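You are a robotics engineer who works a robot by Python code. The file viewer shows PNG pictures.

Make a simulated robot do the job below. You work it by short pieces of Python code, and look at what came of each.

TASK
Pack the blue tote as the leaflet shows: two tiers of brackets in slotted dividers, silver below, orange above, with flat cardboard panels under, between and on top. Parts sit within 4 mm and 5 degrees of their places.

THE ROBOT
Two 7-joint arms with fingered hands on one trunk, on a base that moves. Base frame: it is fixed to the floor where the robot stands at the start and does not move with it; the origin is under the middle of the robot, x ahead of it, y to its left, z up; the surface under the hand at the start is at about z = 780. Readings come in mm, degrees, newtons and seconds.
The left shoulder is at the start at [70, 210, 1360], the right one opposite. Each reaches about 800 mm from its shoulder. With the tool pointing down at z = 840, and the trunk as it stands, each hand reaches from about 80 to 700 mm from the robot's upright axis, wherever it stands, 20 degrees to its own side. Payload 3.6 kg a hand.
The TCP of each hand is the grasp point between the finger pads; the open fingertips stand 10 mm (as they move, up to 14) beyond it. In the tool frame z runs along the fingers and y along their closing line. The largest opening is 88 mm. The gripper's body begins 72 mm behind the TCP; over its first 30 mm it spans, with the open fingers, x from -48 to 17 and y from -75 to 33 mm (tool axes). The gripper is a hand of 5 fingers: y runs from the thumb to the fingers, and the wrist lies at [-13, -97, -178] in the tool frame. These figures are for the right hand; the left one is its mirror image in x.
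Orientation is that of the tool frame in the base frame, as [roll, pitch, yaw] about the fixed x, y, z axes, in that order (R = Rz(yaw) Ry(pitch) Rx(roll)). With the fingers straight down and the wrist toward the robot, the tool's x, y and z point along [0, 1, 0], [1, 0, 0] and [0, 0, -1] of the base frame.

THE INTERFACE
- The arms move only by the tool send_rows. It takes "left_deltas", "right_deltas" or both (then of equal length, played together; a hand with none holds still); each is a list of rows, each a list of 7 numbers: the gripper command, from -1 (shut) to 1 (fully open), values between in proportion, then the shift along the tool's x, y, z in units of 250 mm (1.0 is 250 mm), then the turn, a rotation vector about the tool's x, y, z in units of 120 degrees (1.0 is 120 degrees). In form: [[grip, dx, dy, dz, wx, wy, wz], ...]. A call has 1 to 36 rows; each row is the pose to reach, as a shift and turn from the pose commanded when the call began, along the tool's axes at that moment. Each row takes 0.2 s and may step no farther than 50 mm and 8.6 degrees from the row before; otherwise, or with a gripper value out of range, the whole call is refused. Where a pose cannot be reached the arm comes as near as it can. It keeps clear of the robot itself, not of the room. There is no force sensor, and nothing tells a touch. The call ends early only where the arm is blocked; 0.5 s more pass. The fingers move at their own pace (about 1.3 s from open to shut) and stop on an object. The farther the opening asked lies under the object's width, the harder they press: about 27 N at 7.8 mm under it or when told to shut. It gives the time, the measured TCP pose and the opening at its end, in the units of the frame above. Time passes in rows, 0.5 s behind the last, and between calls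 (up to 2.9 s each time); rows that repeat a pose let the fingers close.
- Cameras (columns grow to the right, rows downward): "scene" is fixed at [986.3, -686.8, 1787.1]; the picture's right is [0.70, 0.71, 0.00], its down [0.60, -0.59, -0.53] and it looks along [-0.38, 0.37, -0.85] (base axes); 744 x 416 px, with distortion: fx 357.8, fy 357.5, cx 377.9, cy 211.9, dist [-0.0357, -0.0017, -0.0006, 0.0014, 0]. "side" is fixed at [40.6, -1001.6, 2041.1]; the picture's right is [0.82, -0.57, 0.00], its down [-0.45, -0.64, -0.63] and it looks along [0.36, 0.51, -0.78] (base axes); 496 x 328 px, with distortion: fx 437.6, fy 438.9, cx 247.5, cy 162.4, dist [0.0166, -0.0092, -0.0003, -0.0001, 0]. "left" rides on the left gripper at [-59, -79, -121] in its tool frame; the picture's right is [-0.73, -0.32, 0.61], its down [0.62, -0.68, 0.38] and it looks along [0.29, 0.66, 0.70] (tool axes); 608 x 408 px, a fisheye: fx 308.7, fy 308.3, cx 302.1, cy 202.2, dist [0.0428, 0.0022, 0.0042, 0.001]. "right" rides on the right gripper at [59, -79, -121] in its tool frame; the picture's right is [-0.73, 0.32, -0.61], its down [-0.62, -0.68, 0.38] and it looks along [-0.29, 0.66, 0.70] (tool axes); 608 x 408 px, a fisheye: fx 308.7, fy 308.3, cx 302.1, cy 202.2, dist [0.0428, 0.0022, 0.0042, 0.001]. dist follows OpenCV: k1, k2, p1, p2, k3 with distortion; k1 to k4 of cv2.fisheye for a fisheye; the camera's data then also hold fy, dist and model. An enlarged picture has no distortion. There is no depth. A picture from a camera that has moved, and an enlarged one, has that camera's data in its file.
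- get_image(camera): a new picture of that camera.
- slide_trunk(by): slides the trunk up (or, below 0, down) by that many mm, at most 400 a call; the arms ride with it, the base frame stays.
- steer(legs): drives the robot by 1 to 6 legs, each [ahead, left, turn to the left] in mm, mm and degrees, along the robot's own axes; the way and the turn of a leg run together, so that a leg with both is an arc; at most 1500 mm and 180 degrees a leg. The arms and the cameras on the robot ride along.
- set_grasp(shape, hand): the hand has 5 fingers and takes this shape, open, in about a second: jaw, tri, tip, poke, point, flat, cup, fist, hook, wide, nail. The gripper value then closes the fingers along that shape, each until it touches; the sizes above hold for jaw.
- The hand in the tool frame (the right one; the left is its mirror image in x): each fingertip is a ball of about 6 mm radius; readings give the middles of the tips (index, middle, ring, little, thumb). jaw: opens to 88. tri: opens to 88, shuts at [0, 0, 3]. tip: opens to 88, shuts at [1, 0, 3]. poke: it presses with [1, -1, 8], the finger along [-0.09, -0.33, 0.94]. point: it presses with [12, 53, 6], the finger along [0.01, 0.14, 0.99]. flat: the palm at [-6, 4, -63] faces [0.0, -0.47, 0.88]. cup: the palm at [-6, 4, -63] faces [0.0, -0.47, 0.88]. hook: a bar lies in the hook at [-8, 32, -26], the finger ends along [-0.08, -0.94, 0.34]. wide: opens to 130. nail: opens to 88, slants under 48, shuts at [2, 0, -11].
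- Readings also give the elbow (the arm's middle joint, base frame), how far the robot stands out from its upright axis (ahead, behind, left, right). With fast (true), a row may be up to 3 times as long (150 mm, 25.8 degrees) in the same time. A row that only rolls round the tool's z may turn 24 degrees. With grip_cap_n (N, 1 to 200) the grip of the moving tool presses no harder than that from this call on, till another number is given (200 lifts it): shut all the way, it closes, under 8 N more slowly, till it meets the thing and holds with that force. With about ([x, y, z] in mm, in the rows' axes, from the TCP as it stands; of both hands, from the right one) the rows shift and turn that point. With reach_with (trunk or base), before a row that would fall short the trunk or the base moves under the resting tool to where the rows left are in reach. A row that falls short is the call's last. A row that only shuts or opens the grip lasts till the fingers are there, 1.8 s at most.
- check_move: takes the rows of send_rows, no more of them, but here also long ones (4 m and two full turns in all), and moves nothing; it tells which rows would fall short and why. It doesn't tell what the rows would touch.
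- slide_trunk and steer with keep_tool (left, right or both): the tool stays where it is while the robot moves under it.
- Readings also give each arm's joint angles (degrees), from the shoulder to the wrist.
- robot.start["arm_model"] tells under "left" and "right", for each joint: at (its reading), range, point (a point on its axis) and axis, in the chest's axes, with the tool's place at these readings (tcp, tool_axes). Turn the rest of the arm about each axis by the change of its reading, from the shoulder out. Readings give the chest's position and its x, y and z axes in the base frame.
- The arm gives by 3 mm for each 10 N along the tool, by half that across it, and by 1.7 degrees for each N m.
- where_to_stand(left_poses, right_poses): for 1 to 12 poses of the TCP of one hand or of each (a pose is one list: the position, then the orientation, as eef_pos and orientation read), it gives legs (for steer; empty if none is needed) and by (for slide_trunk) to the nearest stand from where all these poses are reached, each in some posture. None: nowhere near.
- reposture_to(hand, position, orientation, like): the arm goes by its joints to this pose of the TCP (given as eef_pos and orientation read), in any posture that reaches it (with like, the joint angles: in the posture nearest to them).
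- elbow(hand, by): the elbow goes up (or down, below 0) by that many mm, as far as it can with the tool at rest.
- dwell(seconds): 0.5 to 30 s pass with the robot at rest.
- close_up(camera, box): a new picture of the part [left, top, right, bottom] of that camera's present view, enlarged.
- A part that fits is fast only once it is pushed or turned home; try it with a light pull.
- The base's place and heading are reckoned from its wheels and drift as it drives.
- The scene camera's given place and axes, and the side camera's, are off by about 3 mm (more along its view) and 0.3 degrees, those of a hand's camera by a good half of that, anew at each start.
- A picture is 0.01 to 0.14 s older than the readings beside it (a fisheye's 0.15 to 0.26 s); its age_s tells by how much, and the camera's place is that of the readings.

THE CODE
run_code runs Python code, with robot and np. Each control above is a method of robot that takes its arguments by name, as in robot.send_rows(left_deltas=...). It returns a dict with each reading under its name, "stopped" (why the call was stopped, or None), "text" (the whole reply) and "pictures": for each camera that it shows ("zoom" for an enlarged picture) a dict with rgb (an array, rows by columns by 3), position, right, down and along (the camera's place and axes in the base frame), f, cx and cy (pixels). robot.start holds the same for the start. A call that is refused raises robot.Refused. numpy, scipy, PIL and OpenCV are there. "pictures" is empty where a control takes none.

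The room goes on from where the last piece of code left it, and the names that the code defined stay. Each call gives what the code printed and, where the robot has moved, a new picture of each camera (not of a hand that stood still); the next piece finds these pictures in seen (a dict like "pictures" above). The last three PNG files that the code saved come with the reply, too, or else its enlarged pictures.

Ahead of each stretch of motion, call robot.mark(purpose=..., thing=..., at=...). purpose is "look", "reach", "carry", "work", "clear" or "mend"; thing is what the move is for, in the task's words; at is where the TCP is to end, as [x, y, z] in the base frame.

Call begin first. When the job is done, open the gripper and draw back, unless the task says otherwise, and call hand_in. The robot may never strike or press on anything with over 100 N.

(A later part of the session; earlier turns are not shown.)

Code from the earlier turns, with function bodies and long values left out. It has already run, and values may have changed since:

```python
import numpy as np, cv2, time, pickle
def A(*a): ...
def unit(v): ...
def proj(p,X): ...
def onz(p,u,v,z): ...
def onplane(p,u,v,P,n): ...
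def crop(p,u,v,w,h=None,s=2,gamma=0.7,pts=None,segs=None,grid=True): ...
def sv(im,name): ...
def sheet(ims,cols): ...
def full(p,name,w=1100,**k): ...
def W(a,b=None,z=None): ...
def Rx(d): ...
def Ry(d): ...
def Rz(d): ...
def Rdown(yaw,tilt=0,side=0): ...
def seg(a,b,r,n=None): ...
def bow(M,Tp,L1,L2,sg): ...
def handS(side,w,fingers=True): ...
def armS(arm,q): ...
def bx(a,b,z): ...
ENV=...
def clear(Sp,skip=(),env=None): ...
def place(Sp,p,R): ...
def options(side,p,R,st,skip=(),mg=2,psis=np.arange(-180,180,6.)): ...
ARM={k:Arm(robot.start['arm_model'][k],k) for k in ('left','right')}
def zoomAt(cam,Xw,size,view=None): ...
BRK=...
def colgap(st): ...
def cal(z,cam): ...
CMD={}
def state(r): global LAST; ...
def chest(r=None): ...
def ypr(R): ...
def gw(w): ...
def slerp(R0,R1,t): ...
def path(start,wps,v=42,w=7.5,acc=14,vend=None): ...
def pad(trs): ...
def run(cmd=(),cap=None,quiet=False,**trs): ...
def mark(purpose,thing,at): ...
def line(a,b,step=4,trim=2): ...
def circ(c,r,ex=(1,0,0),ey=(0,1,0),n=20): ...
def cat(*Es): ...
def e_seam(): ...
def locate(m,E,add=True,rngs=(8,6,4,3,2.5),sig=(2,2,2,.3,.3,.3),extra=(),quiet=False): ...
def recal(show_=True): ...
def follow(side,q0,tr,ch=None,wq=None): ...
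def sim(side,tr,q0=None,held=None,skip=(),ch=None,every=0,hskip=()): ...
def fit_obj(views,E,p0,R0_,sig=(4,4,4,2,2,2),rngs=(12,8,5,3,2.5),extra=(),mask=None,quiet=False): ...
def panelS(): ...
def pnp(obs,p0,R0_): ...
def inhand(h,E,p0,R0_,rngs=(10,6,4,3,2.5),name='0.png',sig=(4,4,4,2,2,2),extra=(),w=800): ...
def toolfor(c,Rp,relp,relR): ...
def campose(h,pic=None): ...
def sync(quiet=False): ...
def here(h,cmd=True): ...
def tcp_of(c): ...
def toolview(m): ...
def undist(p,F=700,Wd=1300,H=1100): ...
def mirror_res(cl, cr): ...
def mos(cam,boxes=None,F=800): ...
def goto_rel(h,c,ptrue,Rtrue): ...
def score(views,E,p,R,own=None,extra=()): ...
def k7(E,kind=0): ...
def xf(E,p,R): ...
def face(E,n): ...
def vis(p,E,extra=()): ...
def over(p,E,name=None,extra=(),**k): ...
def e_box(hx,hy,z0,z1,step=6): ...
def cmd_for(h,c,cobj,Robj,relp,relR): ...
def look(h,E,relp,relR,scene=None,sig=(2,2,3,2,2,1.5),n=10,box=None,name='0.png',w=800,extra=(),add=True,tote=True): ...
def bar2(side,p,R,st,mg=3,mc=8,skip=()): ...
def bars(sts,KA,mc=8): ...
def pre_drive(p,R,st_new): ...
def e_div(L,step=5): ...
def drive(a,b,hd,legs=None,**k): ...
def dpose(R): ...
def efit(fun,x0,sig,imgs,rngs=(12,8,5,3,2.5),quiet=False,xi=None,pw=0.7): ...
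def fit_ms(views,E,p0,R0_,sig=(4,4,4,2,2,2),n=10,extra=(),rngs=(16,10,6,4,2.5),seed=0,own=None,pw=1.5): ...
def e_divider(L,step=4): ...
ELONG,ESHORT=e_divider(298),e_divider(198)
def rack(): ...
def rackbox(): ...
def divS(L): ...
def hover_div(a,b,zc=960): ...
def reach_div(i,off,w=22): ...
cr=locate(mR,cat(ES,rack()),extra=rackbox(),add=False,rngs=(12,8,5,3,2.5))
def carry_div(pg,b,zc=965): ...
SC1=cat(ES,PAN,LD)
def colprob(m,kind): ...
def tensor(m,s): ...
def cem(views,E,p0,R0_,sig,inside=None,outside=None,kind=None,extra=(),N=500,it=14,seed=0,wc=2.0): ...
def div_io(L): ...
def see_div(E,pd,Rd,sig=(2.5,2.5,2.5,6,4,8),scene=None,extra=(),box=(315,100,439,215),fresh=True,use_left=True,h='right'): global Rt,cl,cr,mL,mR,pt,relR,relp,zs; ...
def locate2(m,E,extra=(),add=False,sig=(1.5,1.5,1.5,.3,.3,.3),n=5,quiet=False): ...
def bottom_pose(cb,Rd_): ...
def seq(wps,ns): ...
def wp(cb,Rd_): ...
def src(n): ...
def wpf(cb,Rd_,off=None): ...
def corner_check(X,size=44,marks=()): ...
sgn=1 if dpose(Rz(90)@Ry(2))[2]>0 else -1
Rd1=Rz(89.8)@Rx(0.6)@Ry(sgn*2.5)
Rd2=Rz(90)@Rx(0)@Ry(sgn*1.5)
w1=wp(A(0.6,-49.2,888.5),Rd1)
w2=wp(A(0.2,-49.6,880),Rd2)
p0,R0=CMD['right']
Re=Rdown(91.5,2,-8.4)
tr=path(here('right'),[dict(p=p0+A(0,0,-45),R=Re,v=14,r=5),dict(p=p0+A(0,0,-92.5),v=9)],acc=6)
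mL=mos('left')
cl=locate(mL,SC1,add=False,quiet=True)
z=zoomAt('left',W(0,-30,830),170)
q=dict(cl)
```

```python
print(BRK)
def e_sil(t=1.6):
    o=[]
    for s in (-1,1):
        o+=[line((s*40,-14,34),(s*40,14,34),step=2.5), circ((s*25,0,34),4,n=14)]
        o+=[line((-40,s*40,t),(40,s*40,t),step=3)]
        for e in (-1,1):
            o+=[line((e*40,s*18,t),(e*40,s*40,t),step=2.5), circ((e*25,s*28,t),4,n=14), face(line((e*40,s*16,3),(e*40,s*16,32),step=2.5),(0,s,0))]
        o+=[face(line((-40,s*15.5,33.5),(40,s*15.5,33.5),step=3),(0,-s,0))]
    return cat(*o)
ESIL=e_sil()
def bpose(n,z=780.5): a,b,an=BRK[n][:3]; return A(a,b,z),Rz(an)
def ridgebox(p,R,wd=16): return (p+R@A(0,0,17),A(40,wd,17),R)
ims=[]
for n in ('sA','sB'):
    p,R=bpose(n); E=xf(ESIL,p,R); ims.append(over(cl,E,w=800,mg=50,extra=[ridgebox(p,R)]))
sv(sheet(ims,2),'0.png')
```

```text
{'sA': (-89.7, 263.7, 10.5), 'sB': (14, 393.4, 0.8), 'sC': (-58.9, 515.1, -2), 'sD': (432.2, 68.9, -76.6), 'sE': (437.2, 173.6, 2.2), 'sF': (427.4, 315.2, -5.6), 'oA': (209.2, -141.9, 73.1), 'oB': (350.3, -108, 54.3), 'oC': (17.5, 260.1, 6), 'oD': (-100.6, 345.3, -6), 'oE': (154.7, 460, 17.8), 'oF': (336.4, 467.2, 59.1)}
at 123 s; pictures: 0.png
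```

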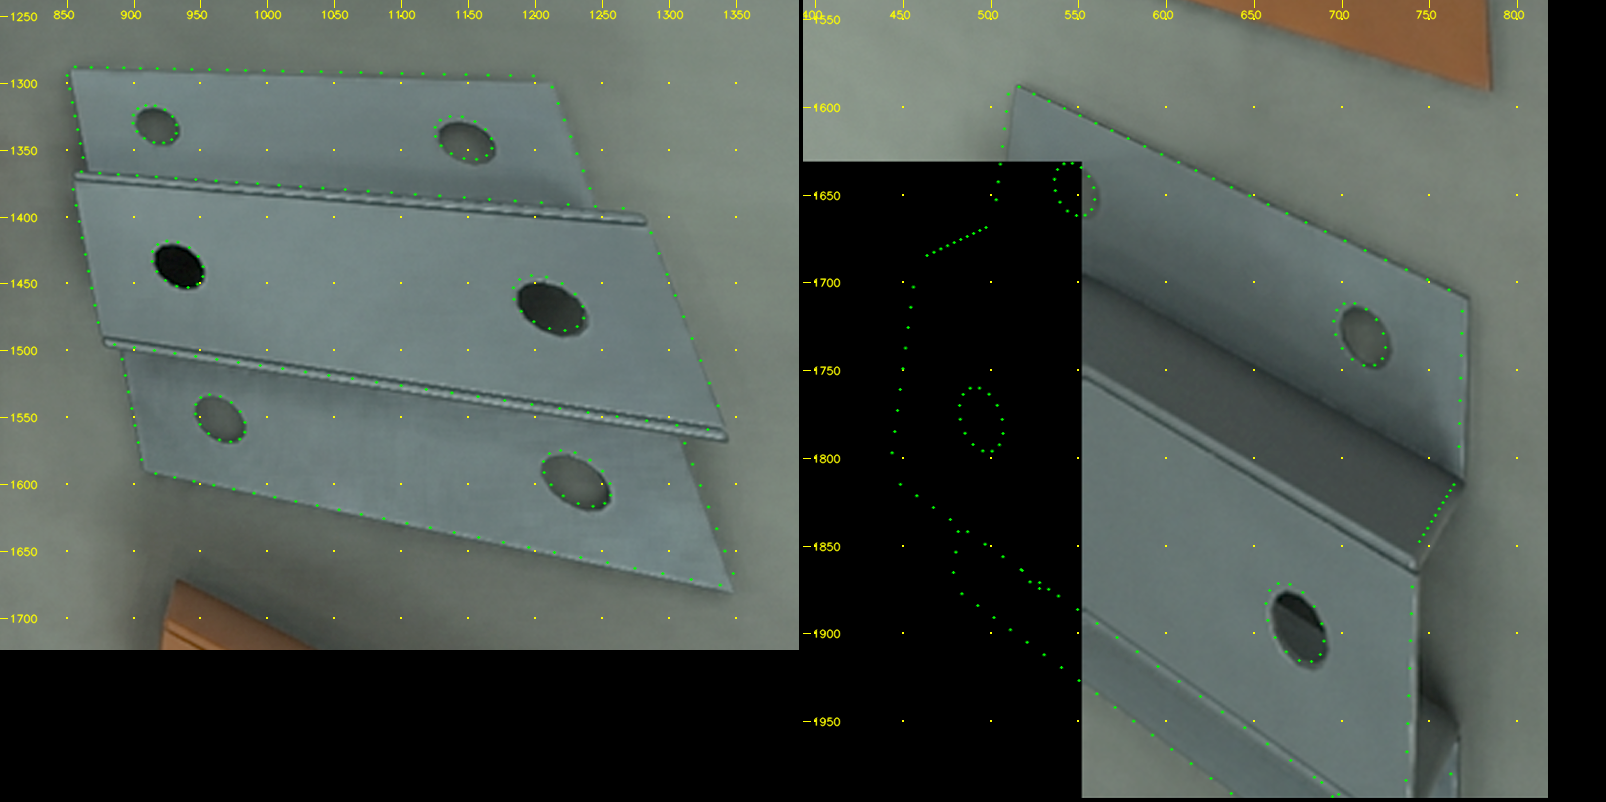

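```python
ENV['S2']=bx((-99,99),(-51.5,-48.5),(788,836.3))
def addbrk(n,p=None,R=None):
    if p is None: p,R=bpose(n)
    if n[0]=='s': ENV[n]=(p+R@A(0,0,17),A(40,16,17),R); ENV[n+'f']=(p+R@A(0,0,1),A(40,40,1),R)
    else: ENV[n]=(p+R@A(0,0,17),A(40,13.5,17),R); ENV[n+'f']=(p+R@A(0,26.5*FLIP[n],1),A(40,40,1),R)
FLIP={'oA':-1,'oB':-1,'oC':1,'oD':1,'oE':1,'oF':-1}
for n in BRK: addbrk(n)
print({k:(ENV[k][0].round(0),ENV[k][1]) for k in ('fence','post','floor','wall')})
for side,yaw in (('right',90),('left',-90),('left',90),('right',-90)):
    for a in (-50,50):
        for b in (100.5,0,-100.5):
            o=[]
            for sh in (-8,0,8):
                o.append(clear(place(handS(side,42),A(a+sh,b,815),Rdown(yaw))))
            print(side,yaw,a,b,o)
```

```text
{'fence': (array([-490.,  644., 1000.]), array([1010.,   16., 1000.])), 'post': (array([ 478.,  638., 1000.]), array([  32.5,   32.5, 1000. ])), 'floor': (array([  0.,   0., 784.]), array([100.  , 150.  ,   4.15])), 'wall': (array([ 558., -500., 1250.]), array([  41.5, 1500. , 1250. ]))}
right 90 -50 100.5 [(-2.2, 'toteL'), (-2.2, 'toteL'), (-2.8, 'L1')]
right 90 -50 0 [(0.8, 'S1'), (0.8, 'S1'), (-2.8, 'L1')]
right 90 -50 -100.5 [(-4.0, 'toteR'), (-4.0, 'toteR'), (-4.0, 'toteR')]
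right 90 50 100.5 [(-2.2, 'toteL'), (-2.2, 'toteL'), (-7.0, 'toteF')]
right 90 50 0 [(0.8, 'S1'), (0.8, 'S1'), (-7.0, 'toteF')]
right 90 50 -100.5 [(-4.0, 'toteR'), (-4.0, 'toteR'), (-7.0, 'toteF')]
left -90 -50 100.5 [(-4.0, 'toteL'), (-4.0, 'toteL'), (-4.0, 'toteL')]
left -90 -50 0 [(0.8, 'S2'), (0.8, 'S2'), (-2.8, 'L1')]
left -90 -50 -100.5 [(-2.2, 'toteR'), (-2.2, 'toteR'), (-2.8, 'L1')]
left -90 50 100.5 [(-4.0, 'toteL'), (-4.0, 'toteL'), (-7.0, 'toteF')]
left -90 50 0 [(0.8, 'S2'), (0.8, 'S2'), (-7.0, 'toteF')]
left -90 50 -100.5 [(-2.2, 'toteR'), (-2.2, 'toteR'), (-7.0, 'toteF')]
left 90 -50 100.5 [(-7.0, 'toteN'), (-2.2, 'toteL'), (-2.2, 'toteL')]
left 90 -50 0 [(-7.0, 'toteN'), (0.8, 'S1'), (0.8, 'S1')]
left 90 -50 -100.5 [(-7.0, 'toteN'), (-4.0, 'toteR'), (-4.0, 'toteR')]
left 90 50 100.5 [(-2.8, 'L1'), (-2.2, 'toteL'), (-2.2, 'toteL')]
left 90 50 0 [(-2.8, 'L1'), (0.8, 'S1'), (0.8, 'S1')]
left 90 50 -100.5 [(-4.0, 'toteR'), (-4.0, 'toteR'), (-4.0, 'toteR')]
right -90 -50 100.5 [(-7.0, 'toteN'), (-4.0, 'toteL'), (-4.0, 'toteL')]
right -90 -50 0 [(-7.0, 'toteN'), (0.8, 'S2'), (0.8, 'S2')]
right -90 -50 -100.5 [(-7.0, 'toteN'), (-2.2, 'toteR'), (-2.2, 'toteR')]
right -90 50 100.5 [(-4.0, 'toteL'), (-4.0, 'toteL'), (-4.0, 'toteL')]
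right -90 50 0 [(-2.8, 'L1'), (0.8, 'S2'), (0.8, 'S2')]
right -90 50 -100.5 [(-2.8, 'L1'), (-2.2, 'toteR'), (-2.2, 'toteR')]
at 123 s; pictures: none, as the robot has not moved
```

```python
def draw_hand(c,side,w,p,R,size=700,mg=20,which=None,Sp=None):
    Sp=place(handS(side,w) if Sp is None else Sp,p,R); uv=proj(c,Sp[:,:3]); zc=(Sp[:,:3]-c['position'])@c['along']; rr=Sp[:,3]*c['f']/zc
    k=np.linalg.norm(Sp[:,:3]-p,axis=1)<(which or 110); lo=(uv[k]-rr[k,None]).min(0)-mg; hi=(uv[k]+rr[k,None]).max(0)+mg; cc=(lo+hi)/2; ww,hh=(hi-lo).astype(int); s=size/max(ww,hh)
    im=crop(c,cc[0],cc[1],ww,hh,s=s,gamma=0.55,grid=False); u0=int(round(cc[0]-ww/2)); v0=int(round(cc[1]-hh/2)); m=np.zeros(im.shape[:2],np.uint8)
    for (u,v),r_ in zip(uv,rr): cv2.circle(m,(int(16*(s*(u-u0)+(s-1)/2)),int(16*(s*(v-v0)+(s-1)/2))),int(16*s*r_),255,-1,8,4)
    cs,_=cv2.findContours(m,cv2.RETR_LIST,cv2.CHAIN_APPROX_NONE); cv2.drawContours(im,cs,-1,(0,255,0),1); return im
pl,Rl=tcp_of(cl); print(pl,CMD['left'][0],LAST['left_fingertips'],LAST['left_width'])
z1=cal(zoomAt('scene',W(pl+A(0,0,50)),100),'scene'); z2=cal(zoomAt('side',W(pl+A(0,0,50)),80),'side')
sv(sheet([draw_hand(z1,'left',48,pl,Rl),draw_hand(z2,'left',48,pl,Rl),draw_hand(cr,'left',48,pl,Rl)],3),'0.png')
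for c in (z1,z2,cr): print((Rl.T@unit(pl-c['position'])).round(2))
```

```text
[ 20.29 241.12 989.25] [ 19.81 239.78 989.54] [[-8.3, 28.9, 3.7], [7.2, 28.7, 4.1], [21.4, -6.6, -47.0], [29.9, -7.4, -52.5], [-0.8, -29.7, 3.1]] 47.6
[ 0.26 -0.74  0.62]
[ 0.71 -0.2   0.68]
[ 0.78 -0.63  0.04]
at 124 s; pictures: none, as the robot has not moved
```

View /workdir/runs/start0/0.png

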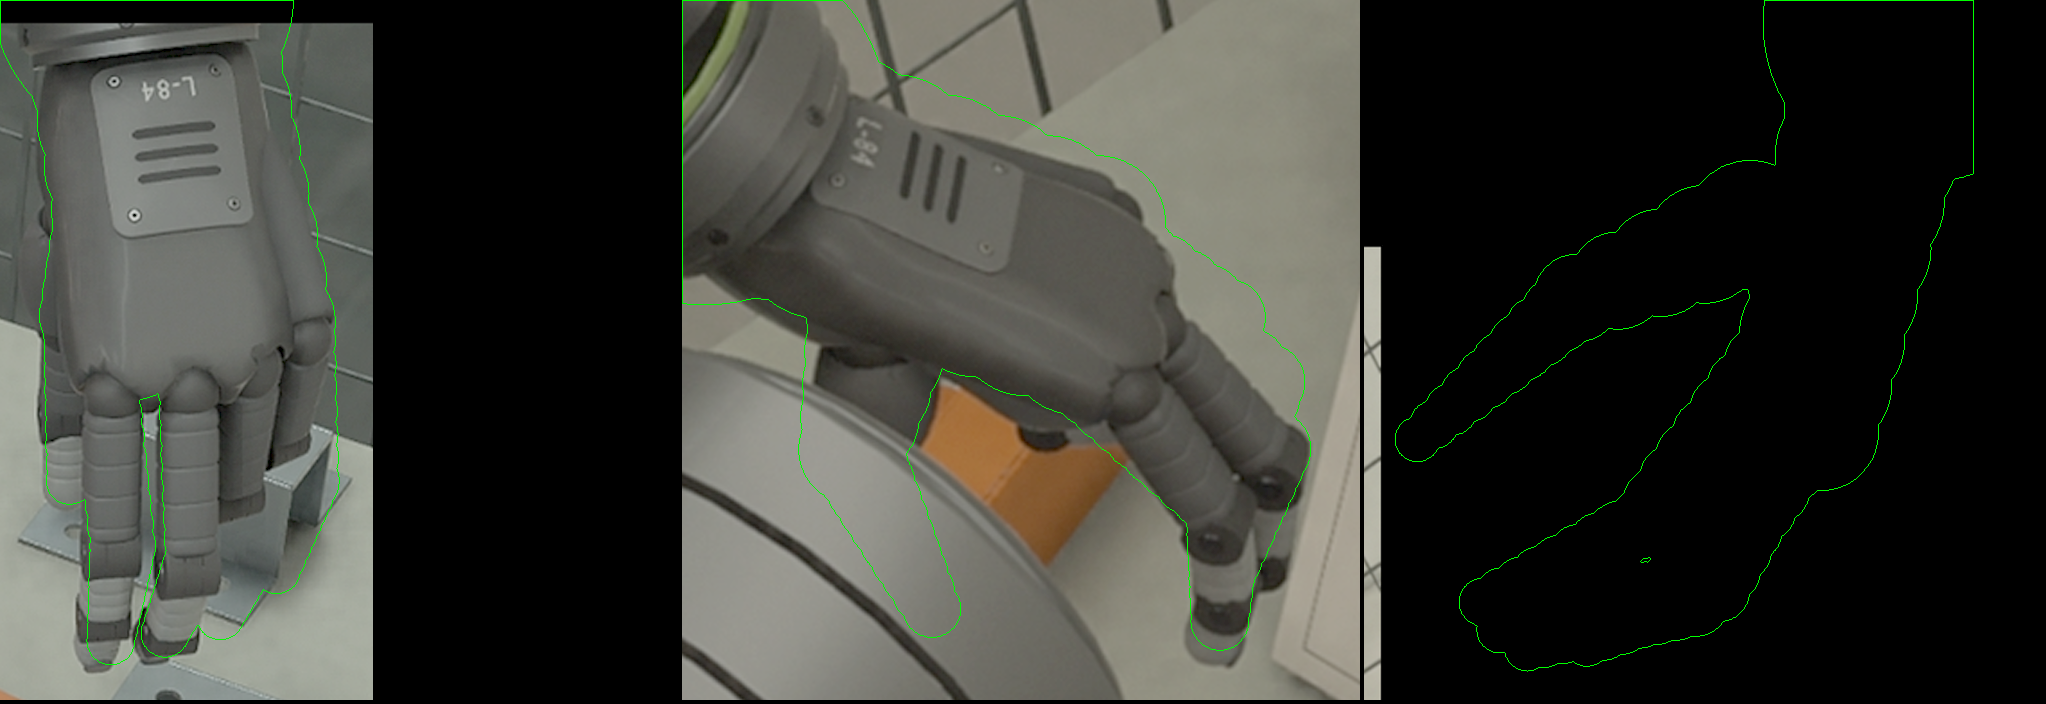

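```python
SHAPE={'left':'tri','right':'tri'}
_handS=handS
def handS(side,w,fingers=True):
    y=w/2+6; o=[]
    if fingers:
        F=[(A(10,17,-67),A(7.5,y-1,3.5),40.7,35.5),(A(-10,22,-68),A(-7.5,y-1,3.5),43.3,37.5)]
        if SHAPE[side]!='tri': F+=[(A(-27,20,-67),A(-23,y,0),39,38),(A(-41,12,-64),A(-36,y,-12),32,30)]
        else: o+=[seg((-27,20,-67),(-25,17,-32),8),seg((-25,17,-32),(-22,-5,-40),7.5),seg((-41,12,-64),(-37,12,-38),7.5),seg((-37,12,-38),(-31,-7,-47),7)]
        for M,Tp,L1,L2 in F:
            Pp=bow(M,Tp,L1,L2,1); o+=[seg(M,Pp,8),seg(Pp,Tp,(8,6.5))]
        M=A(-3,-25,-75);Tp=A(0,-y,3); Pp=bow(M,Tp,36,44,-1); o+=[seg(M,Pp,(15,11)),seg(Pp,Tp,(10,6.5))]
    for x in (3,-15,-33): o.append(seg((x,14,-72),(x*0.7-4,-40,-105),(14,18)))
    o.append(seg((-13,-52,-118),(-13,-70,-142),36)); o.append(seg((61,-84,-126),(66,-95,-138),13)); o.append(seg((61,-90,-132),(20,-65,-130),7))
    o=np.vstack(o)
    if side=='left': o[:,0]*=-1
    return o
for side,yaw in (('right',90),):
    for a in (-50,50):
        for b in (100.5,0,-100.5):
            print(a,b,[(t,clear(place(handS(side,42),A(a-(5 if a>0 else 2),b,814.5),Rdown(yaw,t)))) for t in (-12,-8,-4,0,4,8,12)])
```

```text
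-50 100.5 [(-12, (-6.6, 'toteL')), (-8, (-5.0, 'toteL')), (-4, (-3.3, 'toteL')), (0, (-1.3, 'toteL')), (4, (0.9, 'toteL')), (8, (3.3, 'toteL')), (12, (0.8, 'S1'))]
-50 0 [(-12, (-7.6, 'S1')), (-8, (-5.2, 'S1')), (-4, (-1.6, 'S1')), (0, (1.0, 'S1')), (4, (4.1, 'S1')), (8, (3.3, 'S2')), (12, (0.4, 'S2'))]
-50 -100.5 [(-12, (-7.1, 'S2')), (-8, (-4.8, 'S2')), (-4, (-1.3, 'S2')), (0, (-4.5, 'toteR')), (4, (-8.4, 'toteR')), (8, (-12.0, 'toteR')), (12, (-13.2, 'toteR'))]
50 100.5 [(-12, (-6.6, 'toteL')), (-8, (-5.0, 'toteL')), (-4, (-3.3, 'toteL')), (0, (-1.3, 'toteL')), (4, (0.9, 'toteL')), (8, (3.3, 'toteL')), (12, (0.8, 'S1'))]
50 0 [(-12, (-7.6, 'S1')), (-8, (-5.2, 'S1')), (-4, (-1.6, 'S1')), (0, (1.0, 'S1')), (4, (4.1, 'S1')), (8, (3.3, 'S2')), (12, (0.4, 'S2'))]
50 -100.5 [(-12, (-7.1, 'S2')), (-8, (-4.8, 'S2')), (-4, (-1.3, 'S2')), (0, (-4.5, 'toteR')), (4, (-8.4, 'toteR')), (8, (-12.0, 'toteR')), (12, (-13.2, 'toteR'))]
at 124 s; pictures: none, as the robot has not moved
```

```python
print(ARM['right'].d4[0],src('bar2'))
def gsil(n,sg,tilt=7,sh=0,z=807.5,side=0):
    p,R=bpose(n); yaw=BRK[n][2]+sg*90; return A(p[0],p[1],z)+R@A(sh,0,0),Rdown(yaw,tilt,side)
KA=[]
for n in ('sA','sB','sC'):
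    for h in ('right','left'):
        for sg in (1,-1): KA.append((n+'%+d'%sg,h,*gsil(n,sg)))
for h,sg in (('right',1),('left',-1)):
    for a in (-50,50):
        for b in (sg*100.5,0):
            KA.append(('%d,%d'%(a,b),h,A(a,b,815),Rdown(sg*90,7))); KA.append((' hover',h,A(a,b,945),Rdown(sg*90,7)))
bars([(-393.5,80.6,10.2,1392),(-393.5,80.6,10.2,1300),(-340,120,10,1340),(-340,40,0,1340)],KA)
```

```text
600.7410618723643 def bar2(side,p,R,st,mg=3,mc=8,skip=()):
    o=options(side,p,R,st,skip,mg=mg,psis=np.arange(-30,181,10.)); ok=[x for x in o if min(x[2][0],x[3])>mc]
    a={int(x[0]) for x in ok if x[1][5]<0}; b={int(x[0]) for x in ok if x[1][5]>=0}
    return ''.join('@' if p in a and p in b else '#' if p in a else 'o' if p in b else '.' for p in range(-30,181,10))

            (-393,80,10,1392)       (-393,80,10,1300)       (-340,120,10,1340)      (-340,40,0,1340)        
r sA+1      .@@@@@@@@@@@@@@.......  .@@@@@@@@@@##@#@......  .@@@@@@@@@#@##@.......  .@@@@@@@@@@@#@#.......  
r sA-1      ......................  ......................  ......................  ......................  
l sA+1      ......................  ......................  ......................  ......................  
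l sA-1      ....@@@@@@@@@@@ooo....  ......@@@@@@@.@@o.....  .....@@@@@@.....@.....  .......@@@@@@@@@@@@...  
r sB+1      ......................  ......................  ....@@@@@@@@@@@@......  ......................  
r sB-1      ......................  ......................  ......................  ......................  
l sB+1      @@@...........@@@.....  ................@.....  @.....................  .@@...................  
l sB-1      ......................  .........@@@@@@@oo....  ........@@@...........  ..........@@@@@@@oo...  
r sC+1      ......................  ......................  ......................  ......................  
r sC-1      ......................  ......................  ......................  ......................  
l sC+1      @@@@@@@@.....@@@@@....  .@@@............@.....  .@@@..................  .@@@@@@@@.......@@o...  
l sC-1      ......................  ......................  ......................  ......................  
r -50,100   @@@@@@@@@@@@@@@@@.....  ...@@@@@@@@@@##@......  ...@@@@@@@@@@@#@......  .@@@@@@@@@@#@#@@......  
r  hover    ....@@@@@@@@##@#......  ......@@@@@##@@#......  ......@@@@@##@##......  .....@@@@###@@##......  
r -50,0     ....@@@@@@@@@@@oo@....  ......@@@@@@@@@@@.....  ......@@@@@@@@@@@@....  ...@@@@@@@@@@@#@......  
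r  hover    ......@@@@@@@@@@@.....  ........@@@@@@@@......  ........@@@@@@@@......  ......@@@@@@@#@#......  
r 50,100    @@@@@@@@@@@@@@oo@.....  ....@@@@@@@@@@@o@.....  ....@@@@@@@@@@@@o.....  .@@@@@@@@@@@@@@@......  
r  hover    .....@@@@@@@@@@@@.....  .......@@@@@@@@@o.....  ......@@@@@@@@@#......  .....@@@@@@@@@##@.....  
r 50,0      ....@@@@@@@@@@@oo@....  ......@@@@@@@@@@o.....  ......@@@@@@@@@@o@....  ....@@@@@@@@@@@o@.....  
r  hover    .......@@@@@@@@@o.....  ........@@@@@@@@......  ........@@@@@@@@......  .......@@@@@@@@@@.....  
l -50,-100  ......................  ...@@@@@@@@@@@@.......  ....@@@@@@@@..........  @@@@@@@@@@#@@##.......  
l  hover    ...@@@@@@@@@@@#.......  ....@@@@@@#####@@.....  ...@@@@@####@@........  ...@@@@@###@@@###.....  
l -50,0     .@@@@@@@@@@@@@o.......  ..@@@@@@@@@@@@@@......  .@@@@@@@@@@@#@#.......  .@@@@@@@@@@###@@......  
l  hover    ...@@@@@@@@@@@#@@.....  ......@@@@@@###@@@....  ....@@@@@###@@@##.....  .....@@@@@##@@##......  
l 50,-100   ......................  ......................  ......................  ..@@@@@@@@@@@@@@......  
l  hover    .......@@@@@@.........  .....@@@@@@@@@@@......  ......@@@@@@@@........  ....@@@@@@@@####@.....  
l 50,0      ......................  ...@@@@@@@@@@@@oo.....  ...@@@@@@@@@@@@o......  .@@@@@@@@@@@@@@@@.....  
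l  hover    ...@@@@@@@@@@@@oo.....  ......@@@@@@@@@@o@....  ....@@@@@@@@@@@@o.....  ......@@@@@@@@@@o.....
at 124 s; pictures: none, as the robot has not moved
```

```python
print(ENV['leaf'],ENV['fin1'],ENV['fin2'])
def amin_stand(hd,gap=25): return colgap((0,0,hd,0))-gap
def quality(side,p,R,st,skip,psis=np.arange(20,171,10.)):
    o=options(side,p,R,st,skip,mg=3,psis=psis); o=[x for x in o if x[1][3]>14]
    if not o: return (-99,None)
    k=max(o,key=lambda x:min(x[2][0],x[3])); return (min(k[2][0],k[3]),k)
t0=time.time()
RES={}
for n in ('sD','sE','sF'):
    for h in ('right','left'):
        for sg in (1,-1):
            out=[]
            for tilt in (-20,-10,0,7,15):
                for sd in (-15,0,15):
                    p,R=gsil(n,sg,tilt,side=sd); ch_=clear(place(handS(h,48),p,R),(n,n+'f','table'))
                    if ch_[0]<8: continue
                    wr=p+R@ARM[h].wt
                    for hd in ((15,30,45) if h=='right' else (-15,-30,-45)):
                        a0=amin_stand(hd); so=Rz(hd)@(ARM[h].S+A(6,0,0))
                        for db in (-150,-75,0,75,150):
                            for cz in (1150,1220,1290):
                                st=(a0,wr[1]+db-so[1],hd,cz)
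                                if st[1]>230: continue
                                if np.linalg.norm(wr-A(st[0],st[1],cz)-so)>595: continue
                                s_,k=quality(h,p,R,st,(n,n+'f'),psis=np.arange(40,171,20.))
                                if k is not None: out.append((min(s_,ch_[0]),s_,tilt,sd,tuple(int(v) for v in st),k[0],k[2],ch_))
            out.sort(key=lambda x:-x[0]); RES[n,h,sg]=out
            print(n,h,sg,len(out),'%.0fs'%(time.time()-t0))
            seen_=set()
            for o in out:
                if (o[2],o[3]) in seen_: continue
                seen_.add((o[2],o[3]))
                if len(seen_)>3: break
                print('    ',o)
        if time.time()-t0>200: break
```

```text
(array([241.5, 165.5, 913. ]), array([  3., 210., 152.]), array([[ 0.87,  0.  ,  0.5 ],
       [ 0.  ,  1.  ,  0.  ],
       [-0.5 ,  0.  ,  0.87]])) (array([293.,  15., 870.]), array([53.,  5., 90.]), None) (array([293., 315., 870.]), array([53.,  5., 90.]), None)
sD right 1 237 12s
     (24.2, 25.5, -20, 0, (-206, 220, 45, 1220), np.float64(160.0), (25.5, 'fin1'), (24.2, 'wall'))
     (22.2, 22.2, -20, 15, (-206, 175, 45, 1150), np.float64(160.0), (22.2, 'leaf'), (23.5, 'wall'))
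     (19.9, 19.9, -20, -15, (-206, 40, 45, 1290), np.float64(140.0), (19.9, 'leaf'), (25.7, 'wall'))
sD right -1 35 13s
     (5.7, 5.7, -20, 15, (-206, 229, 45, 1150), np.float64(160.0), (5.7, 'wall'), (28.5, 'wall'))
     (1.9, 1.9, -20, 0, (-206, 184, 45, 1150), np.float64(160.0), (1.9, 'wall'), (15.6, 'wall'))
sD left 1 315 28s
     (24.5, 24.5, -20, 0, (-206, 51, -45, 1290), np.float64(140.0), (24.5, 'leaf'), (28.2, 'wall'))
     (14.2, 14.2, -20, 15, (-179, -267, -30, 1150), np.float64(160.0), (14.2, 'fin1'), (25.9, 'wall'))
     (12.8, 12.8, -20, -15, (-206, 169, -45, 1290), np.float64(140.0), (12.8, 'leaf'), (31.1, 'wall'))
sD left -1 159 33s
     (12.2, 12.2, -20, 15, (-179, -112, -30, 1290), np.float64(140.0), (12.2, 'wall'), (37.2, 'wall'))
     (2.4, 2.4, -20, 0, (-179, -233, -30, 1290), np.float64(140.0), (2.4, 'wall'), (29.0, 'wall'))
     (-11.6, -11.6, -20, -15, (-206, -227, -45, 1290), np.float64(160.0), (-11.6, 'wall'), (17.9, 'wall'))
sE right 1 232 45s
     (26.2, 26.2, -20, -15, (-206, 87, 45, 1290), np.float64(140.0), (26.2, 'leaf'), (26.5, 'sD'))
     (23.9, 23.9, -10, -15, (-206, 53, 45, 1290), np.float64(140.0), (23.9, 'leaf'), (25.4, 'sD'))
     (20.3, 20.3, 0, -15, (-206, 96, 45, 1150), np.float64(160.0), (20.3, 'fin1'), (22.8, 'sD'))
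sE right -1 3 45s
     (2.7, 2.7, -10, 15, (-206, 183, 45, 1290), np.float64(140.0), (2.7, 'leaf'), (12.7, 'sD'))
     (-4.0, -4.0, 0, 15, (-206, 214, 45, 1290), np.float64(140.0), (-4.0, 'fin2'), (19.2, 'sD'))
sE left 1 163 51s
     (8.7, 8.7, -20, -15, (-206, 190, -45, 1290), np.float64(140.0), (8.7, 'leaf'), (26.5, 'sD'))
     (6.5, 6.5, -10, -15, (-206, 157, -45, 1290), np.float64(140.0), (6.5, 'leaf'), (25.3, 'sD'))
     (4.4, 4.4, 0, -15, (-206, 126, -45, 1290), np.float64(140.0), (4.4, 'leaf'), (22.9, 'sD'))
sE left -1 239 63s
     (20.2, 20.7, 0, 0, (-179, 199, -30, 1290), np.float64(120.0), (20.7, 'wall'), (20.2, 'sD'))
     (15.8, 15.8, 7, 0, (-179, 220, -30, 1220), np.float64(120.0), (15.8, 'leaf'), (21.9, 'fin2'))
     (14.2, 14.4, -10, 0, (-153, -96, -15, 1220), np.float64(140.0), (14.4, 'wall'), (14.2, 'sD'))
sF right 1 88 68s
     (31.4, 31.4, 0, 0, (-206, 163, 45, 1290), np.float64(140.0), (31.4, 'leaf'), (40.1, 'wall'))
     (29.9, 29.9, -10, 0, (-206, 196, 45, 1290), np.float64(140.0), (29.9, 'wall'), (38.6, 'fin2'))
     (25.7, 25.7, 7, 0, (-206, 218, 45, 1290), np.float64(140.0), (25.7, 'leaf'), (40.9, 'wall'))
sF right -1 0 68s
sF left 1 218 75s
     (20.2, 20.8, 0, 0, (-206, 197, -45, 1150), np.float64(160.0), (20.8, 'leaf'), (20.2, 'wall'))
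     (17.7, 18.2, -10, 0, (-179, 30, -30, 1150), np.float64(160.0), (18.2, 'leaf'), (17.7, 'wall'))
     (16.8, 16.8, 7, 0, (-206, 176, -45, 1150), np.float64(160.0), (16.8, 'leaf'), (21.8, 'wall'))
sF left -1 178 84s
     (46.4, 46.4, 15, 15, (-153, 121, -15, 1150), np.float64(60.0), (46.4, 'fence'), (46.4, 'fin2'))
     (45.1, 50.5, 7, 15, (-153, 100, -15, 1150), np.float64(60.0), (50.5, 'leaf'), (45.1, 'fin2'))
     (43.0, 43.0, 0, 15, (-153, 229, -15, 1290), np.float64(140.0), (43.0, 'leaf'), (43.8, 'fin2'))
at 124 s; pictures: none, as the robot has not moved
```

```python
def brkS(kind='s'):
    o=[[x,y,1,2] for x in np.linspace(-38,38,9) for y in np.linspace(-38,38,9)]+[[x,y,32,2] for x in np.linspace(-38,38,9) for y in (-14,14)]
    return np.array(o,float)
def bodyS(side,q,p,R,g,ch): return np.vstack([place(armS(ARM[side],q),*ch),place(handS(side,(g+1)*44),p,R)])
def mutual(trs,qs=None,ch=None):
    ch=ch or chest(); trs=pad(trs); qs=qs or {}; o={h:follow(h,qs.get(h,A(*LAST[h+'_joint angles'])),trs[h],ch) for h in trs}; d=[]
    for i in range(len(trs['left'])):
        a=bodyS('left',o['left'][i][0],*trs['left'][i],ch); b=bodyS('right',o['right'][i][0],*trs['right'][i],ch)
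        d.append((np.linalg.norm(a[:,None,:3]-b[None,:,:3],axis=2)-a[:,None,3]-b[None,:,3]).min())
    print('arms apart %.0f @%d'%(min(d),int(np.argmin(d))),[int(x) for x in d[::max(1,len(d)//8)]])
def chz(z): c,R=chest(); return A(c[0],c[1],z),R
# right: to sA
p0,R0=CMD['right']; pA,RA=gsil('sA',1,sh=-2)
trR=path((p0,R0,gw(16)),[dict(p=p0+A(0,0,45),v=20,r=15),dict(p=A(10,-20,945),r=70,R=slerp(R0,RA,0.3)),dict(p=A(-75,245,945),r=70,R=RA,g=gw(50)),dict(p=pA+A(0,0,45),r=20),dict(p=pA,v=14)])
qR=sim('right',trR,skip=('sA','sAf','S2','L1','floor','table'))
pl0,Rl0=CMD['left']; pC,RC=gsil('sC',1,sh=0)
trL=path(here('left'),[dict(p=A(10,380,960),R=Rdown(20,4),r=90),dict(p=pC+A(0,-8,75),R=Rdown(84,7),r=35,g=gw(50)),dict(p=pC+A(0,0,40),R=RC,r=15),dict(p=pC,v=14)])
qL=sim('left',trL,skip=('sC','sCf','table'),every=2)
mutual({'left':trL,'right':trR})
```

```text
right 17 rows arm (10.7, 'toteL')@16 self (57.9, 'chest')@16 hand (6.5, 'toteL')@16 held - short 0.0 psi [62, 64, 61, 49, 37, 27, 22, 21, 20] end [ 16.  -0. -56.  59.  57. -41. -67.]
left 23 rows arm (1.3, 'fence')@8 self (178.9, 'chest')@22 hand (57.8, 'sBf')@22 held - short 0.0 psi [119, 109, 104, 102, 101, 107, 116, 119] end [  52.   37. -119.   72.   33.  -72.  156.]
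    0 [ 19. 245. 988.] ((45.7, 'fence'), (193.9, 'chest'), (94.7, 'toteL'), (999, '')) [  88.   38. -133.  108.   28.  -18.   58.]
    2 [ 18. 269. 983.] ((23.2, 'fence'), (204.7, 'chest'), (108.9, 'toteL'), (999, '')) [  81.   45. -125.  111.   21.  -28.   65.]
    4 [ 16. 298. 977.] ((9.1, 'fence'), (212.0, 'chest'), (133.5, 'toteL'), (999, '')) [  73.   51. -118.  114.   14.  -38.   75.]
    6 [ 14. 328. 971.] ((3.2, 'fence'), (209.0, 'chest'), (152.2, 'oD'), (999, '')) [  67.   53. -114.  115.    9.  -47.   86.]
    8 [ 11. 358. 964.] ((1.3, 'fence'), (209.7, 'chest'), (140.5, 'sB'), (999, '')) [  63.   55. -110.  114.    7.  -57.   97.]
    10 [  4. 387. 954.] ((2.0, 'fence'), (213.3, 'chest'), (127.4, 'sB'), (999, '')) [  59.   55. -108.  113.    6.  -65.  107.]
    12 [-10. 417. 937.] ((4.7, 'fence'), (214.6, 'chest'), (111.2, 'sB'), (999, '')) [  55.   54. -106.  110.    7.  -73.  117.]
    14 [-26. 446. 920.] ((8.5, 'fence'), (212.1, 'chest'), (95.1, 'sB'), (999, '')) [  52.   53. -104.  106.   10.  -80.  127.]
    16 [-42. 476. 902.] ((17.7, 'fence'), (206.2, 'chest'), (87.1, 'sB'), (999, '')) [  62.   48. -120.  101.   22.  -81.  145.]
    18 [-58. 505. 882.] ((23.7, 'fence'), (202.4, 'chest'), (73.7, 'fence'), (999, '')) [  61.   47. -121.   93.   30.  -81.  153.]
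    20 [-59. 515. 832.] ((46.6, 'fence'), (187.8, 'chest'), (64.2, 'fence'), (999, '')) [  55.   40. -119.   79.   33.  -75.  156.]
    22 [-59. 515. 808.] ((60.5, 'fence'), (178.9, 'chest'), (57.8, 'sBf'), (999, '')) [  52.   37. -119.   72.   33.  -72.  156.]
arms apart 57 @11 [249, 257, 245, 198, 125, 61, 78, 105, 128, 134, 100, 85]
at 124 s; pictures: none, as the robot has not moved
```

```python
z1=cal(zoomAt('scene',W(340,150,860),200),'scene'); z2=cal(zoomAt('side',W(-100,0,400),330),'side')
def boxsegs(k):
    c,h,R=ENV[k]; R=np.eye(3) if R is None else R; V=[c+R@(h*A(x,y,z)) for x in (-1,1) for y in (-1,1) for z in (-1,1)]
    return [(V[i],V[j]) for i in range(8) for j in range(i) if bin(i^j).count('1')==1]
H,Wd=z1['rgb'].shape[:2]
sv(crop(z1,Wd/2,H/2,Wd,H,s=1400/Wd,segs=boxsegs('leaf')+boxsegs('fin1')+boxsegs('fin2')),'0.png')
full(z2,'1.png',w=1100,gamma=0.5)
print(LAST['text'][-900:])
```

```text
eft_width: 47.6
left_shape: tri
left_fingertips: [[-8.3, 28.9, 3.7], [7.2, 28.7, 4.1], [21.4, -6.6, -47.0], [29.9, -7.4, -52.5], [-0.8, -29.7, 3.1]]
left_joint angles: [89.4, 37.0, -134.7, 108.6, 28.4, -16.8, 57.3]
left_elbow: [150.8, 308.4, 1370.6]
right_eef_pos: [462.5, -181.1, 812.0]
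right_orientation: [178.0, 8.4, -162.3]
right_width: 0.0
right_shape: tri
right_fingertips: [[7.5, 3.9, 2.8], [-6.5, 4.0, 2.9], [-21.6, -4.3, -54.7], [-30.7, -5.7, -58.2], [0.5, -7.4, 2.5]]
right_joint angles: [4.8, 35.8, -35.3, 77.1, 79.7, -44.6, -89.7]
right_elbow: [300.6, -458.4, 1136.4]
right joints allow a turn about the tool's z of: [80.0, -200.0]
trunk travel left (down, up): [-929.0, 11.0]
robot x, y, heading: [27.9, -172.4, 26.6]
stands out: [491.0, 267.0, 455.0, 452.0]
chest position: [31.3, -174.1, 1393.7]
chest axes: [[0.8947, 0.4467, -0.0023], [-0.4467, 0.8947, 0.0001], [0.0021, 0.0009, 1.0]]
at 124 s; pictures: 0.png, 1.png
```

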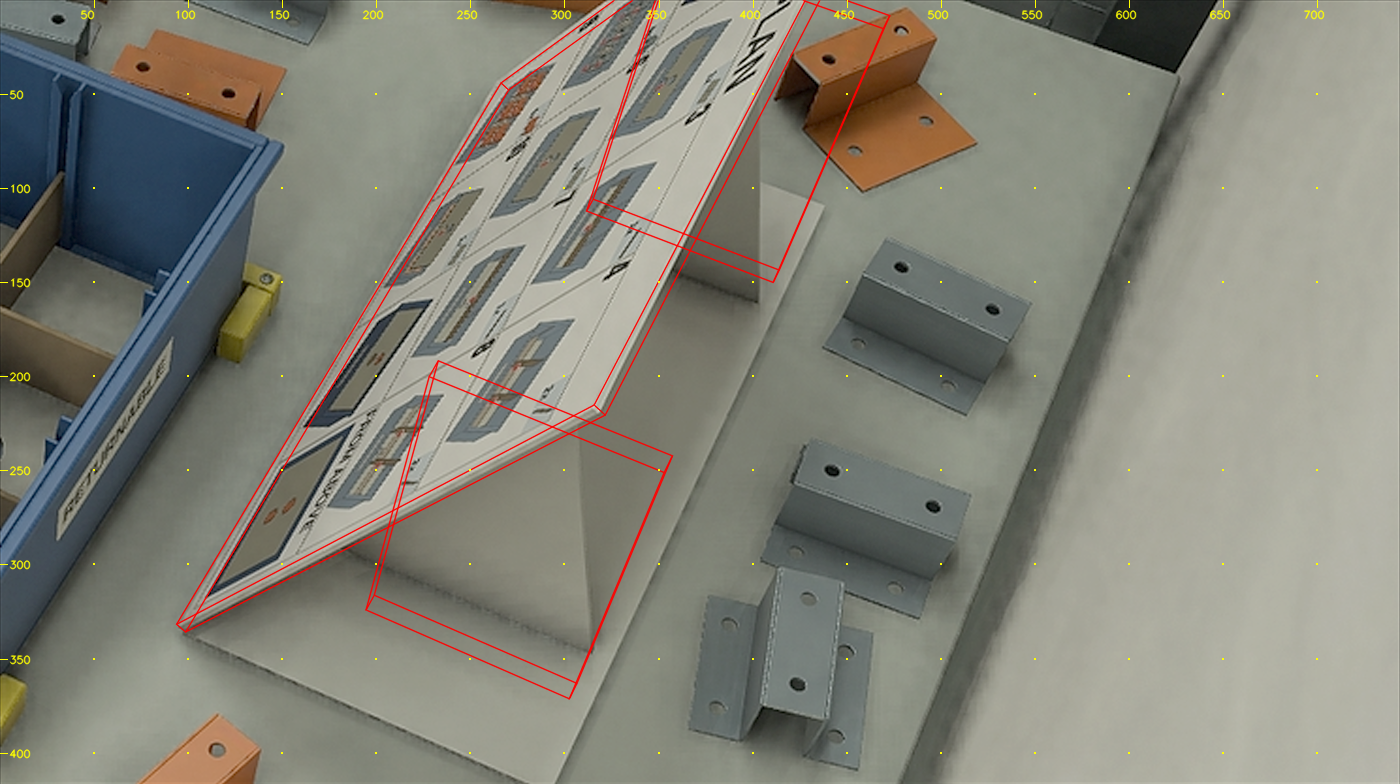

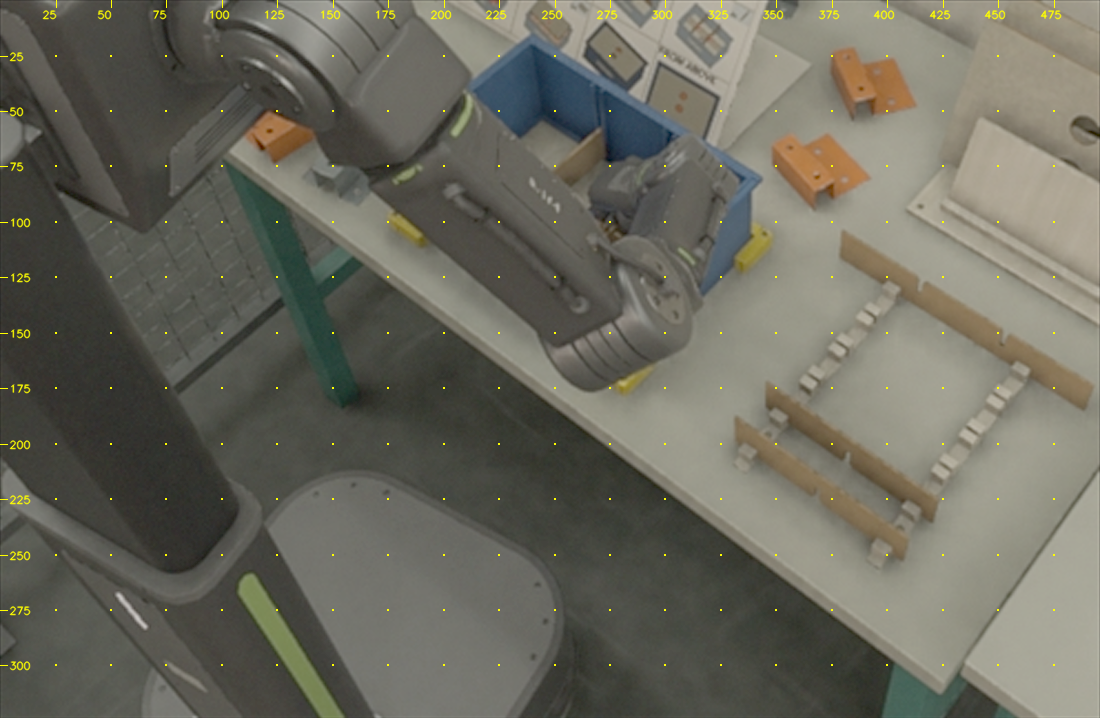

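```python
f1=onz(z1,315,346,783); f2=onz(z1,404,160,783); print(f1.round(0),f2.round(0),onplane(z1,309,232,f1,A(0,1,0)).round(0),onplane(z1,400,50,f2,A(0,1,0)).round(0),onz(z1,438,109,783).round(0))
for k,f in (('fin1',f1),('fin2',f2)):
    tp=onplane(z1,309,232,f1,A(0,1,0)); d=unit(A(tp[0]-f1[0],0,tp[2]-f1[2])); an=np.degrees(np.arctan2(d[0],d[2])); R=Ry(an)
    L=215; ENV[k]=(A(f1[0],f[1],783)+R@A(-25,0,L/2),A(25,3,L/2),R); print(an,(A(f1[0],0,783)+R@A(0,0,L)).round(0))
ENV['leafbase']=bx((165,352),(-44,375),(780,784))
zz=cal(zoomAt('side',W(-130,540,300),120),'side'); print(onz(z2,155,182,0).round(0))
from scipy.optimize import differential_evolution
def pick_q(h,n,x,sg,grip):
    tilt,sd,hd,bb,cz,ps,dyaw=x
    p,R=grip(n,sg,tilt,side=sd); R=Rz(dyaw)@R; st=(amin_stand(hd),bb,hd,cz)
    ch_=clear(place(handS(h,48),p,R),(n,n+'f','table','leafbase'))
    o=options(h,p,R,st,(n,n+'f'),mg=6,psis=[ps])
    if not o: return -200,None
    k=max(o,key=lambda x:min(x[2][0],x[3])); return min(k[2][0],k[3]+10,ch_[0]+8),(k,ch_,st)
def opt_pick(h,n,sg,tilt,sd,dyaw=(0,0.01),bb=(-330,160),cz=(1130,1400),ps=(20,150),seed=0,grip=None,it=22,pen=0.05):
    hd=(0,50) if h=='right' else (-50,0); grip=grip or gsil
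    f=lambda x:-pick_q(h,n,x,sg,grip)[0]+pen*abs(x[1])
    r=differential_evolution(f,[tilt,sd,hd,bb,cz,ps,dyaw],popsize=7,maxiter=it,seed=seed,polish=False,tol=0); s,i=pick_q(h,n,r.x,sg,grip)
    print(n,h,sg,'%.0f'%s,'tilt %.0f side %.0f dyaw %.0f psi %.0f'%(r.x[0],r.x[1],r.x[6],r.x[5]),None if i is None else (np.round(i[2]).astype(int).tolist(),i[0][2],i[1],i[0][1].round(0)))
t0=time.time()
for h,n,sg in (('left','sE',-1),('right','sE',1),('left','sF',-1),('right','sF',1)):
    opt_pick(h,n,sg,(0,7),(-20,20)); print(int(time.time()-t0))
```

```text
[347.  39. 783.] [345. 291. 783.] [307.  39. 927.] [303. 291. 913.] [353. 373. 783.]
-15.571037099516483 [289.   0. 990.]
-15.571037099516483 [289.   0. 990.]
[-100.  510.    0.]
sE left -1 28 tilt 0 side 6 dyaw 0 psi 148 ([-199, 152, -41, 1313], (27.9, 'wall'), (20.2, 'sD'), array([  71.,   56., -138.,   62.,   29.,   26.,   43.]))
15
sE right 1 31 tilt 0 side -6 dyaw 0 psi 136 ([-199, 7, 41, 1227], (31.8, 'wall'), (22.8, 'sD'), array([  86.,   40., -140.,   65.,   -1.,   19.,   85.]))
29
sF left -1 53 tilt 7 side 13 dyaw 0 psi 84 ([-178, 119, -29, 1188], (53.2, 'wall'), (55.0, 'wall'), array([ -3.,  66.,  -9.,  77., -64.,  59.,  81.]))
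45
sF right 1 34 tilt 0 side 0 dyaw 0 psi 137 ([-205, 153, 44, 1233], (34.0, 'leaf'), (39.6, 'wall'), array([  86.,   46., -140.,   67.,   -1.,   18.,   93.]))
57
at 124 s; pictures: 539_zoom.png
```

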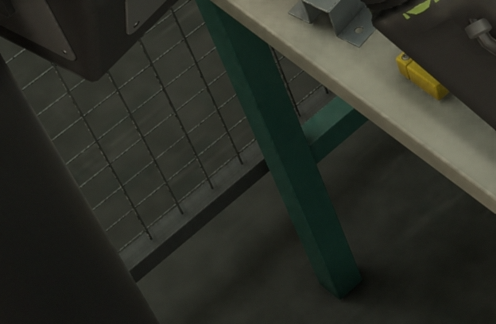

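```python
ENV['legL']=bx((-128,-72),(485,540),(0,750)); ENV['legR']=bx((-128,-72),(-550,-495),(0,750))
t0=time.time()
opt_pick('right','sD',1,(-20,-19.9),(-30,30))
opt_pick('right','sD',1,(-12,-11.9),(-30,30))
opt_pick('right','sD',1,(-5,5),(-30,30),dyaw=(-25,25))
opt_pick('right','sD',1,(-10,5),(-40,40),dyaw=(-15,15))
opt_pick('right','sD',1,(-5,5),(-45,45))
opt_pick('right','sD',-1,(-10,5),(-40,40),dyaw=(-25,25))
opt_pick('right','sD',1,(0,7),(-30,30),dyaw=(0,45))
print(int(time.time()-t0))
```

```text
sD right 1 32 tilt -20 side 11 dyaw 0 psi 65 ([-201, -154, 42, 1135], (31.7, 'leaf'), (23.7, 'wall'), array([  56.,   38.,  -55.,   71., -127.,   75., -121.]))
sD right 1 33 tilt -12 side 26 dyaw 0 psi 112 ([-203, -143, 43, 1179], (33.2, 'leaf'), (25.1, 'wall'), array([  81.,   50., -114.,   80., -118.,   29.,  -88.]))
sD right 1 38 tilt 5 side 24 dyaw 20 psi 120 ([-142, 13, 6, 1232], (39.0, 'leaf'), (30.5, 'wall'), array([  77.,   18., -127.,   67.,   -8.,    1.,  135.]))
sD right 1 38 tilt 5 side 27 dyaw 15 psi 110 ([-199, -27, 41, 1296], (37.5, 'leaf'), (29.6, 'wall'), array([ 44.,  56., -89.,  70., 128.,   3., -13.]))
sD right 1 38 tilt 5 side 39 dyaw 0 psi 119 ([-145, -217, 8, 1174], (39.3, 'leaf'), (29.5, 'wall'), array([  76.,  -13., -128.,   43., -152.,   11.,  -44.]))
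sD right -1 -200 tilt -7 side 0 dyaw 19 psi 57 None
sD right 1 39 tilt 7 side 26 dyaw 19 psi 31 ([-196, -234, 39, 1217], (39.3, 'leaf'), (30.9, 'wall'), array([  36.,   16.,  -26.,   57., -142.,   38., -160.]))
96
at 124 s; pictures: none, as the robot has not moved
```

```python
def cell_fit(h,tilt,sd,dyaw,shs=(-8,0,8),et=(0,4,8),es=(-8,0,8),w=42,zt=26.5,cells=((-50,0),(50,0)),sgs=None):
    best_=(-99,)
    for a,b in cells:
        for sg in (sgs or ((1,) if h=='right' else (-1,))):
            for sh in shs:
                Rrel=Rz(dyaw)@Rdown(sg*90,tilt,sd); prel=A(sh,0,zt); Sh=place(handS(h,w),prel,Rrel)
                own=clear(Sh,env={'r':(A(0,0,17),A(40,16,17),None),'f':(A(0,0,0),A(40,40,1.6),None)})[0]
                if own<-0.5: continue
                for t in et:
                    for s in es:
                        Rb=Rx(sg*t)@Ry(s); low=min((Rb@A(x,y,0))[2] for x in (-40,40) for y in (-40,40)); pb=A(a,b,788.3-low)
                        c=clear(place(Sh,pb,Rb),env={k:v for k,v in ENV.items() if k[:3] in('tot','rib') or k in('L1','S1','S2')})
                        sc=min(c[0],4)-0.1*(abs(t)+abs(s))
                        if sc>best_[0]: best_=(round(sc,1),c,(a,b),sg,sh,t,s,own)
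    return best_
for tilt,sd,dy in ((-20,11,0),(-12,20,0),(-12,26,0),(5,24,20),(0,15,25),(0,12,30),(-8,15,12),(-8,18,10),(0,20,15),(0,-6,0)):
    print(tilt,sd,dy,cell_fit('right',tilt,sd,dy,w=40+dy*0.45+abs(min(tilt,0))*0.2,et=(0,4,8,14)))
t0=time.time()
opt_pick('right','sD',1,(-8,-7.9),(15,15.1),dyaw=(12,12.1),it=14)
opt_pick('right','sD',1,(0,0.1),(15,15.1),dyaw=(25,25.1),it=14)
opt_pick('right','sD',1,(-12,-11.9),(18,18.1),it=14)
opt_pick('right','sD',1,(-16,-15.9),(14,14.1),it=14)
```

```text
-20 11 0 (2.6, (5.5, 'S1'), (-50, 0), 1, -8, 14, 0, 1.2)
-12 20 0 (2.4, (5.5, 'S1'), (-50, 0), 1, -8, 8, -8, 1.9)
-12 26 0 (2.4, (4.7, 'S1'), (-50, 0), 1, -8, 8, -8, -0.3)
5 24 20 (2.8, (4.7, 'S1'), (-50, 0), 1, -8, 4, -8, 2.3)
0 15 25 (3.2, (5.4, 'S2'), (-50, 0), 1, -8, 8, 0, 1.8)
0 12 30 (3.2, (6.3, 'S2'), (-50, 0), 1, -8, 8, 0, 1.0)
-8 15 12 (2.4, (5.2, 'S1'), (-50, 0), 1, -8, 8, -8, 3.2)
-8 18 10 (2.4, (5.2, 'S1'), (-50, 0), 1, -8, 8, -8, 3.3)
0 20 15 (3.0, (3.8, 'S2'), (-50, 0), 1, -8, 8, 0, 2.8)
0 -6 0 (3.6, (5.6, 'S2'), (-50, 0), 1, -8, 4, 0, 2.5)
sD right 1 28 tilt -8 side 15 dyaw 12 psi 108 ([-207, -176, 46, 1140], (28.5, 'leaf'), (26.9, 'wall'), array([  85.,   49., -111.,   79., -112.,   38., -108.]))
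sD right 1 36 tilt 0 side 15 dyaw 25 psi 121 ([-199, -181, 41, 1156], (36.7, 'leaf'), (28.2, 'fin1'), array([  90.,   39., -127.,   76., -113.,   19., -111.]))
sD right 1 26 tilt -12 side 18 dyaw 0 psi 105 ([-199, -121, 41, 1134], (25.5, 'leaf'), (25.3, 'wall'), array([  84.,   51., -109.,   86., -115.,   44.,  -96.]))
sD right 1 30 tilt -16 side 14 dyaw 0 psi 60 ([-188, -108, 35, 1131], (30.0, 'leaf'), (24.4, 'wall'), array([  50.,   37.,  -50.,   81., -133.,   74., -120.]))
at 124 s; pictures: none, as the robot has not moved
```

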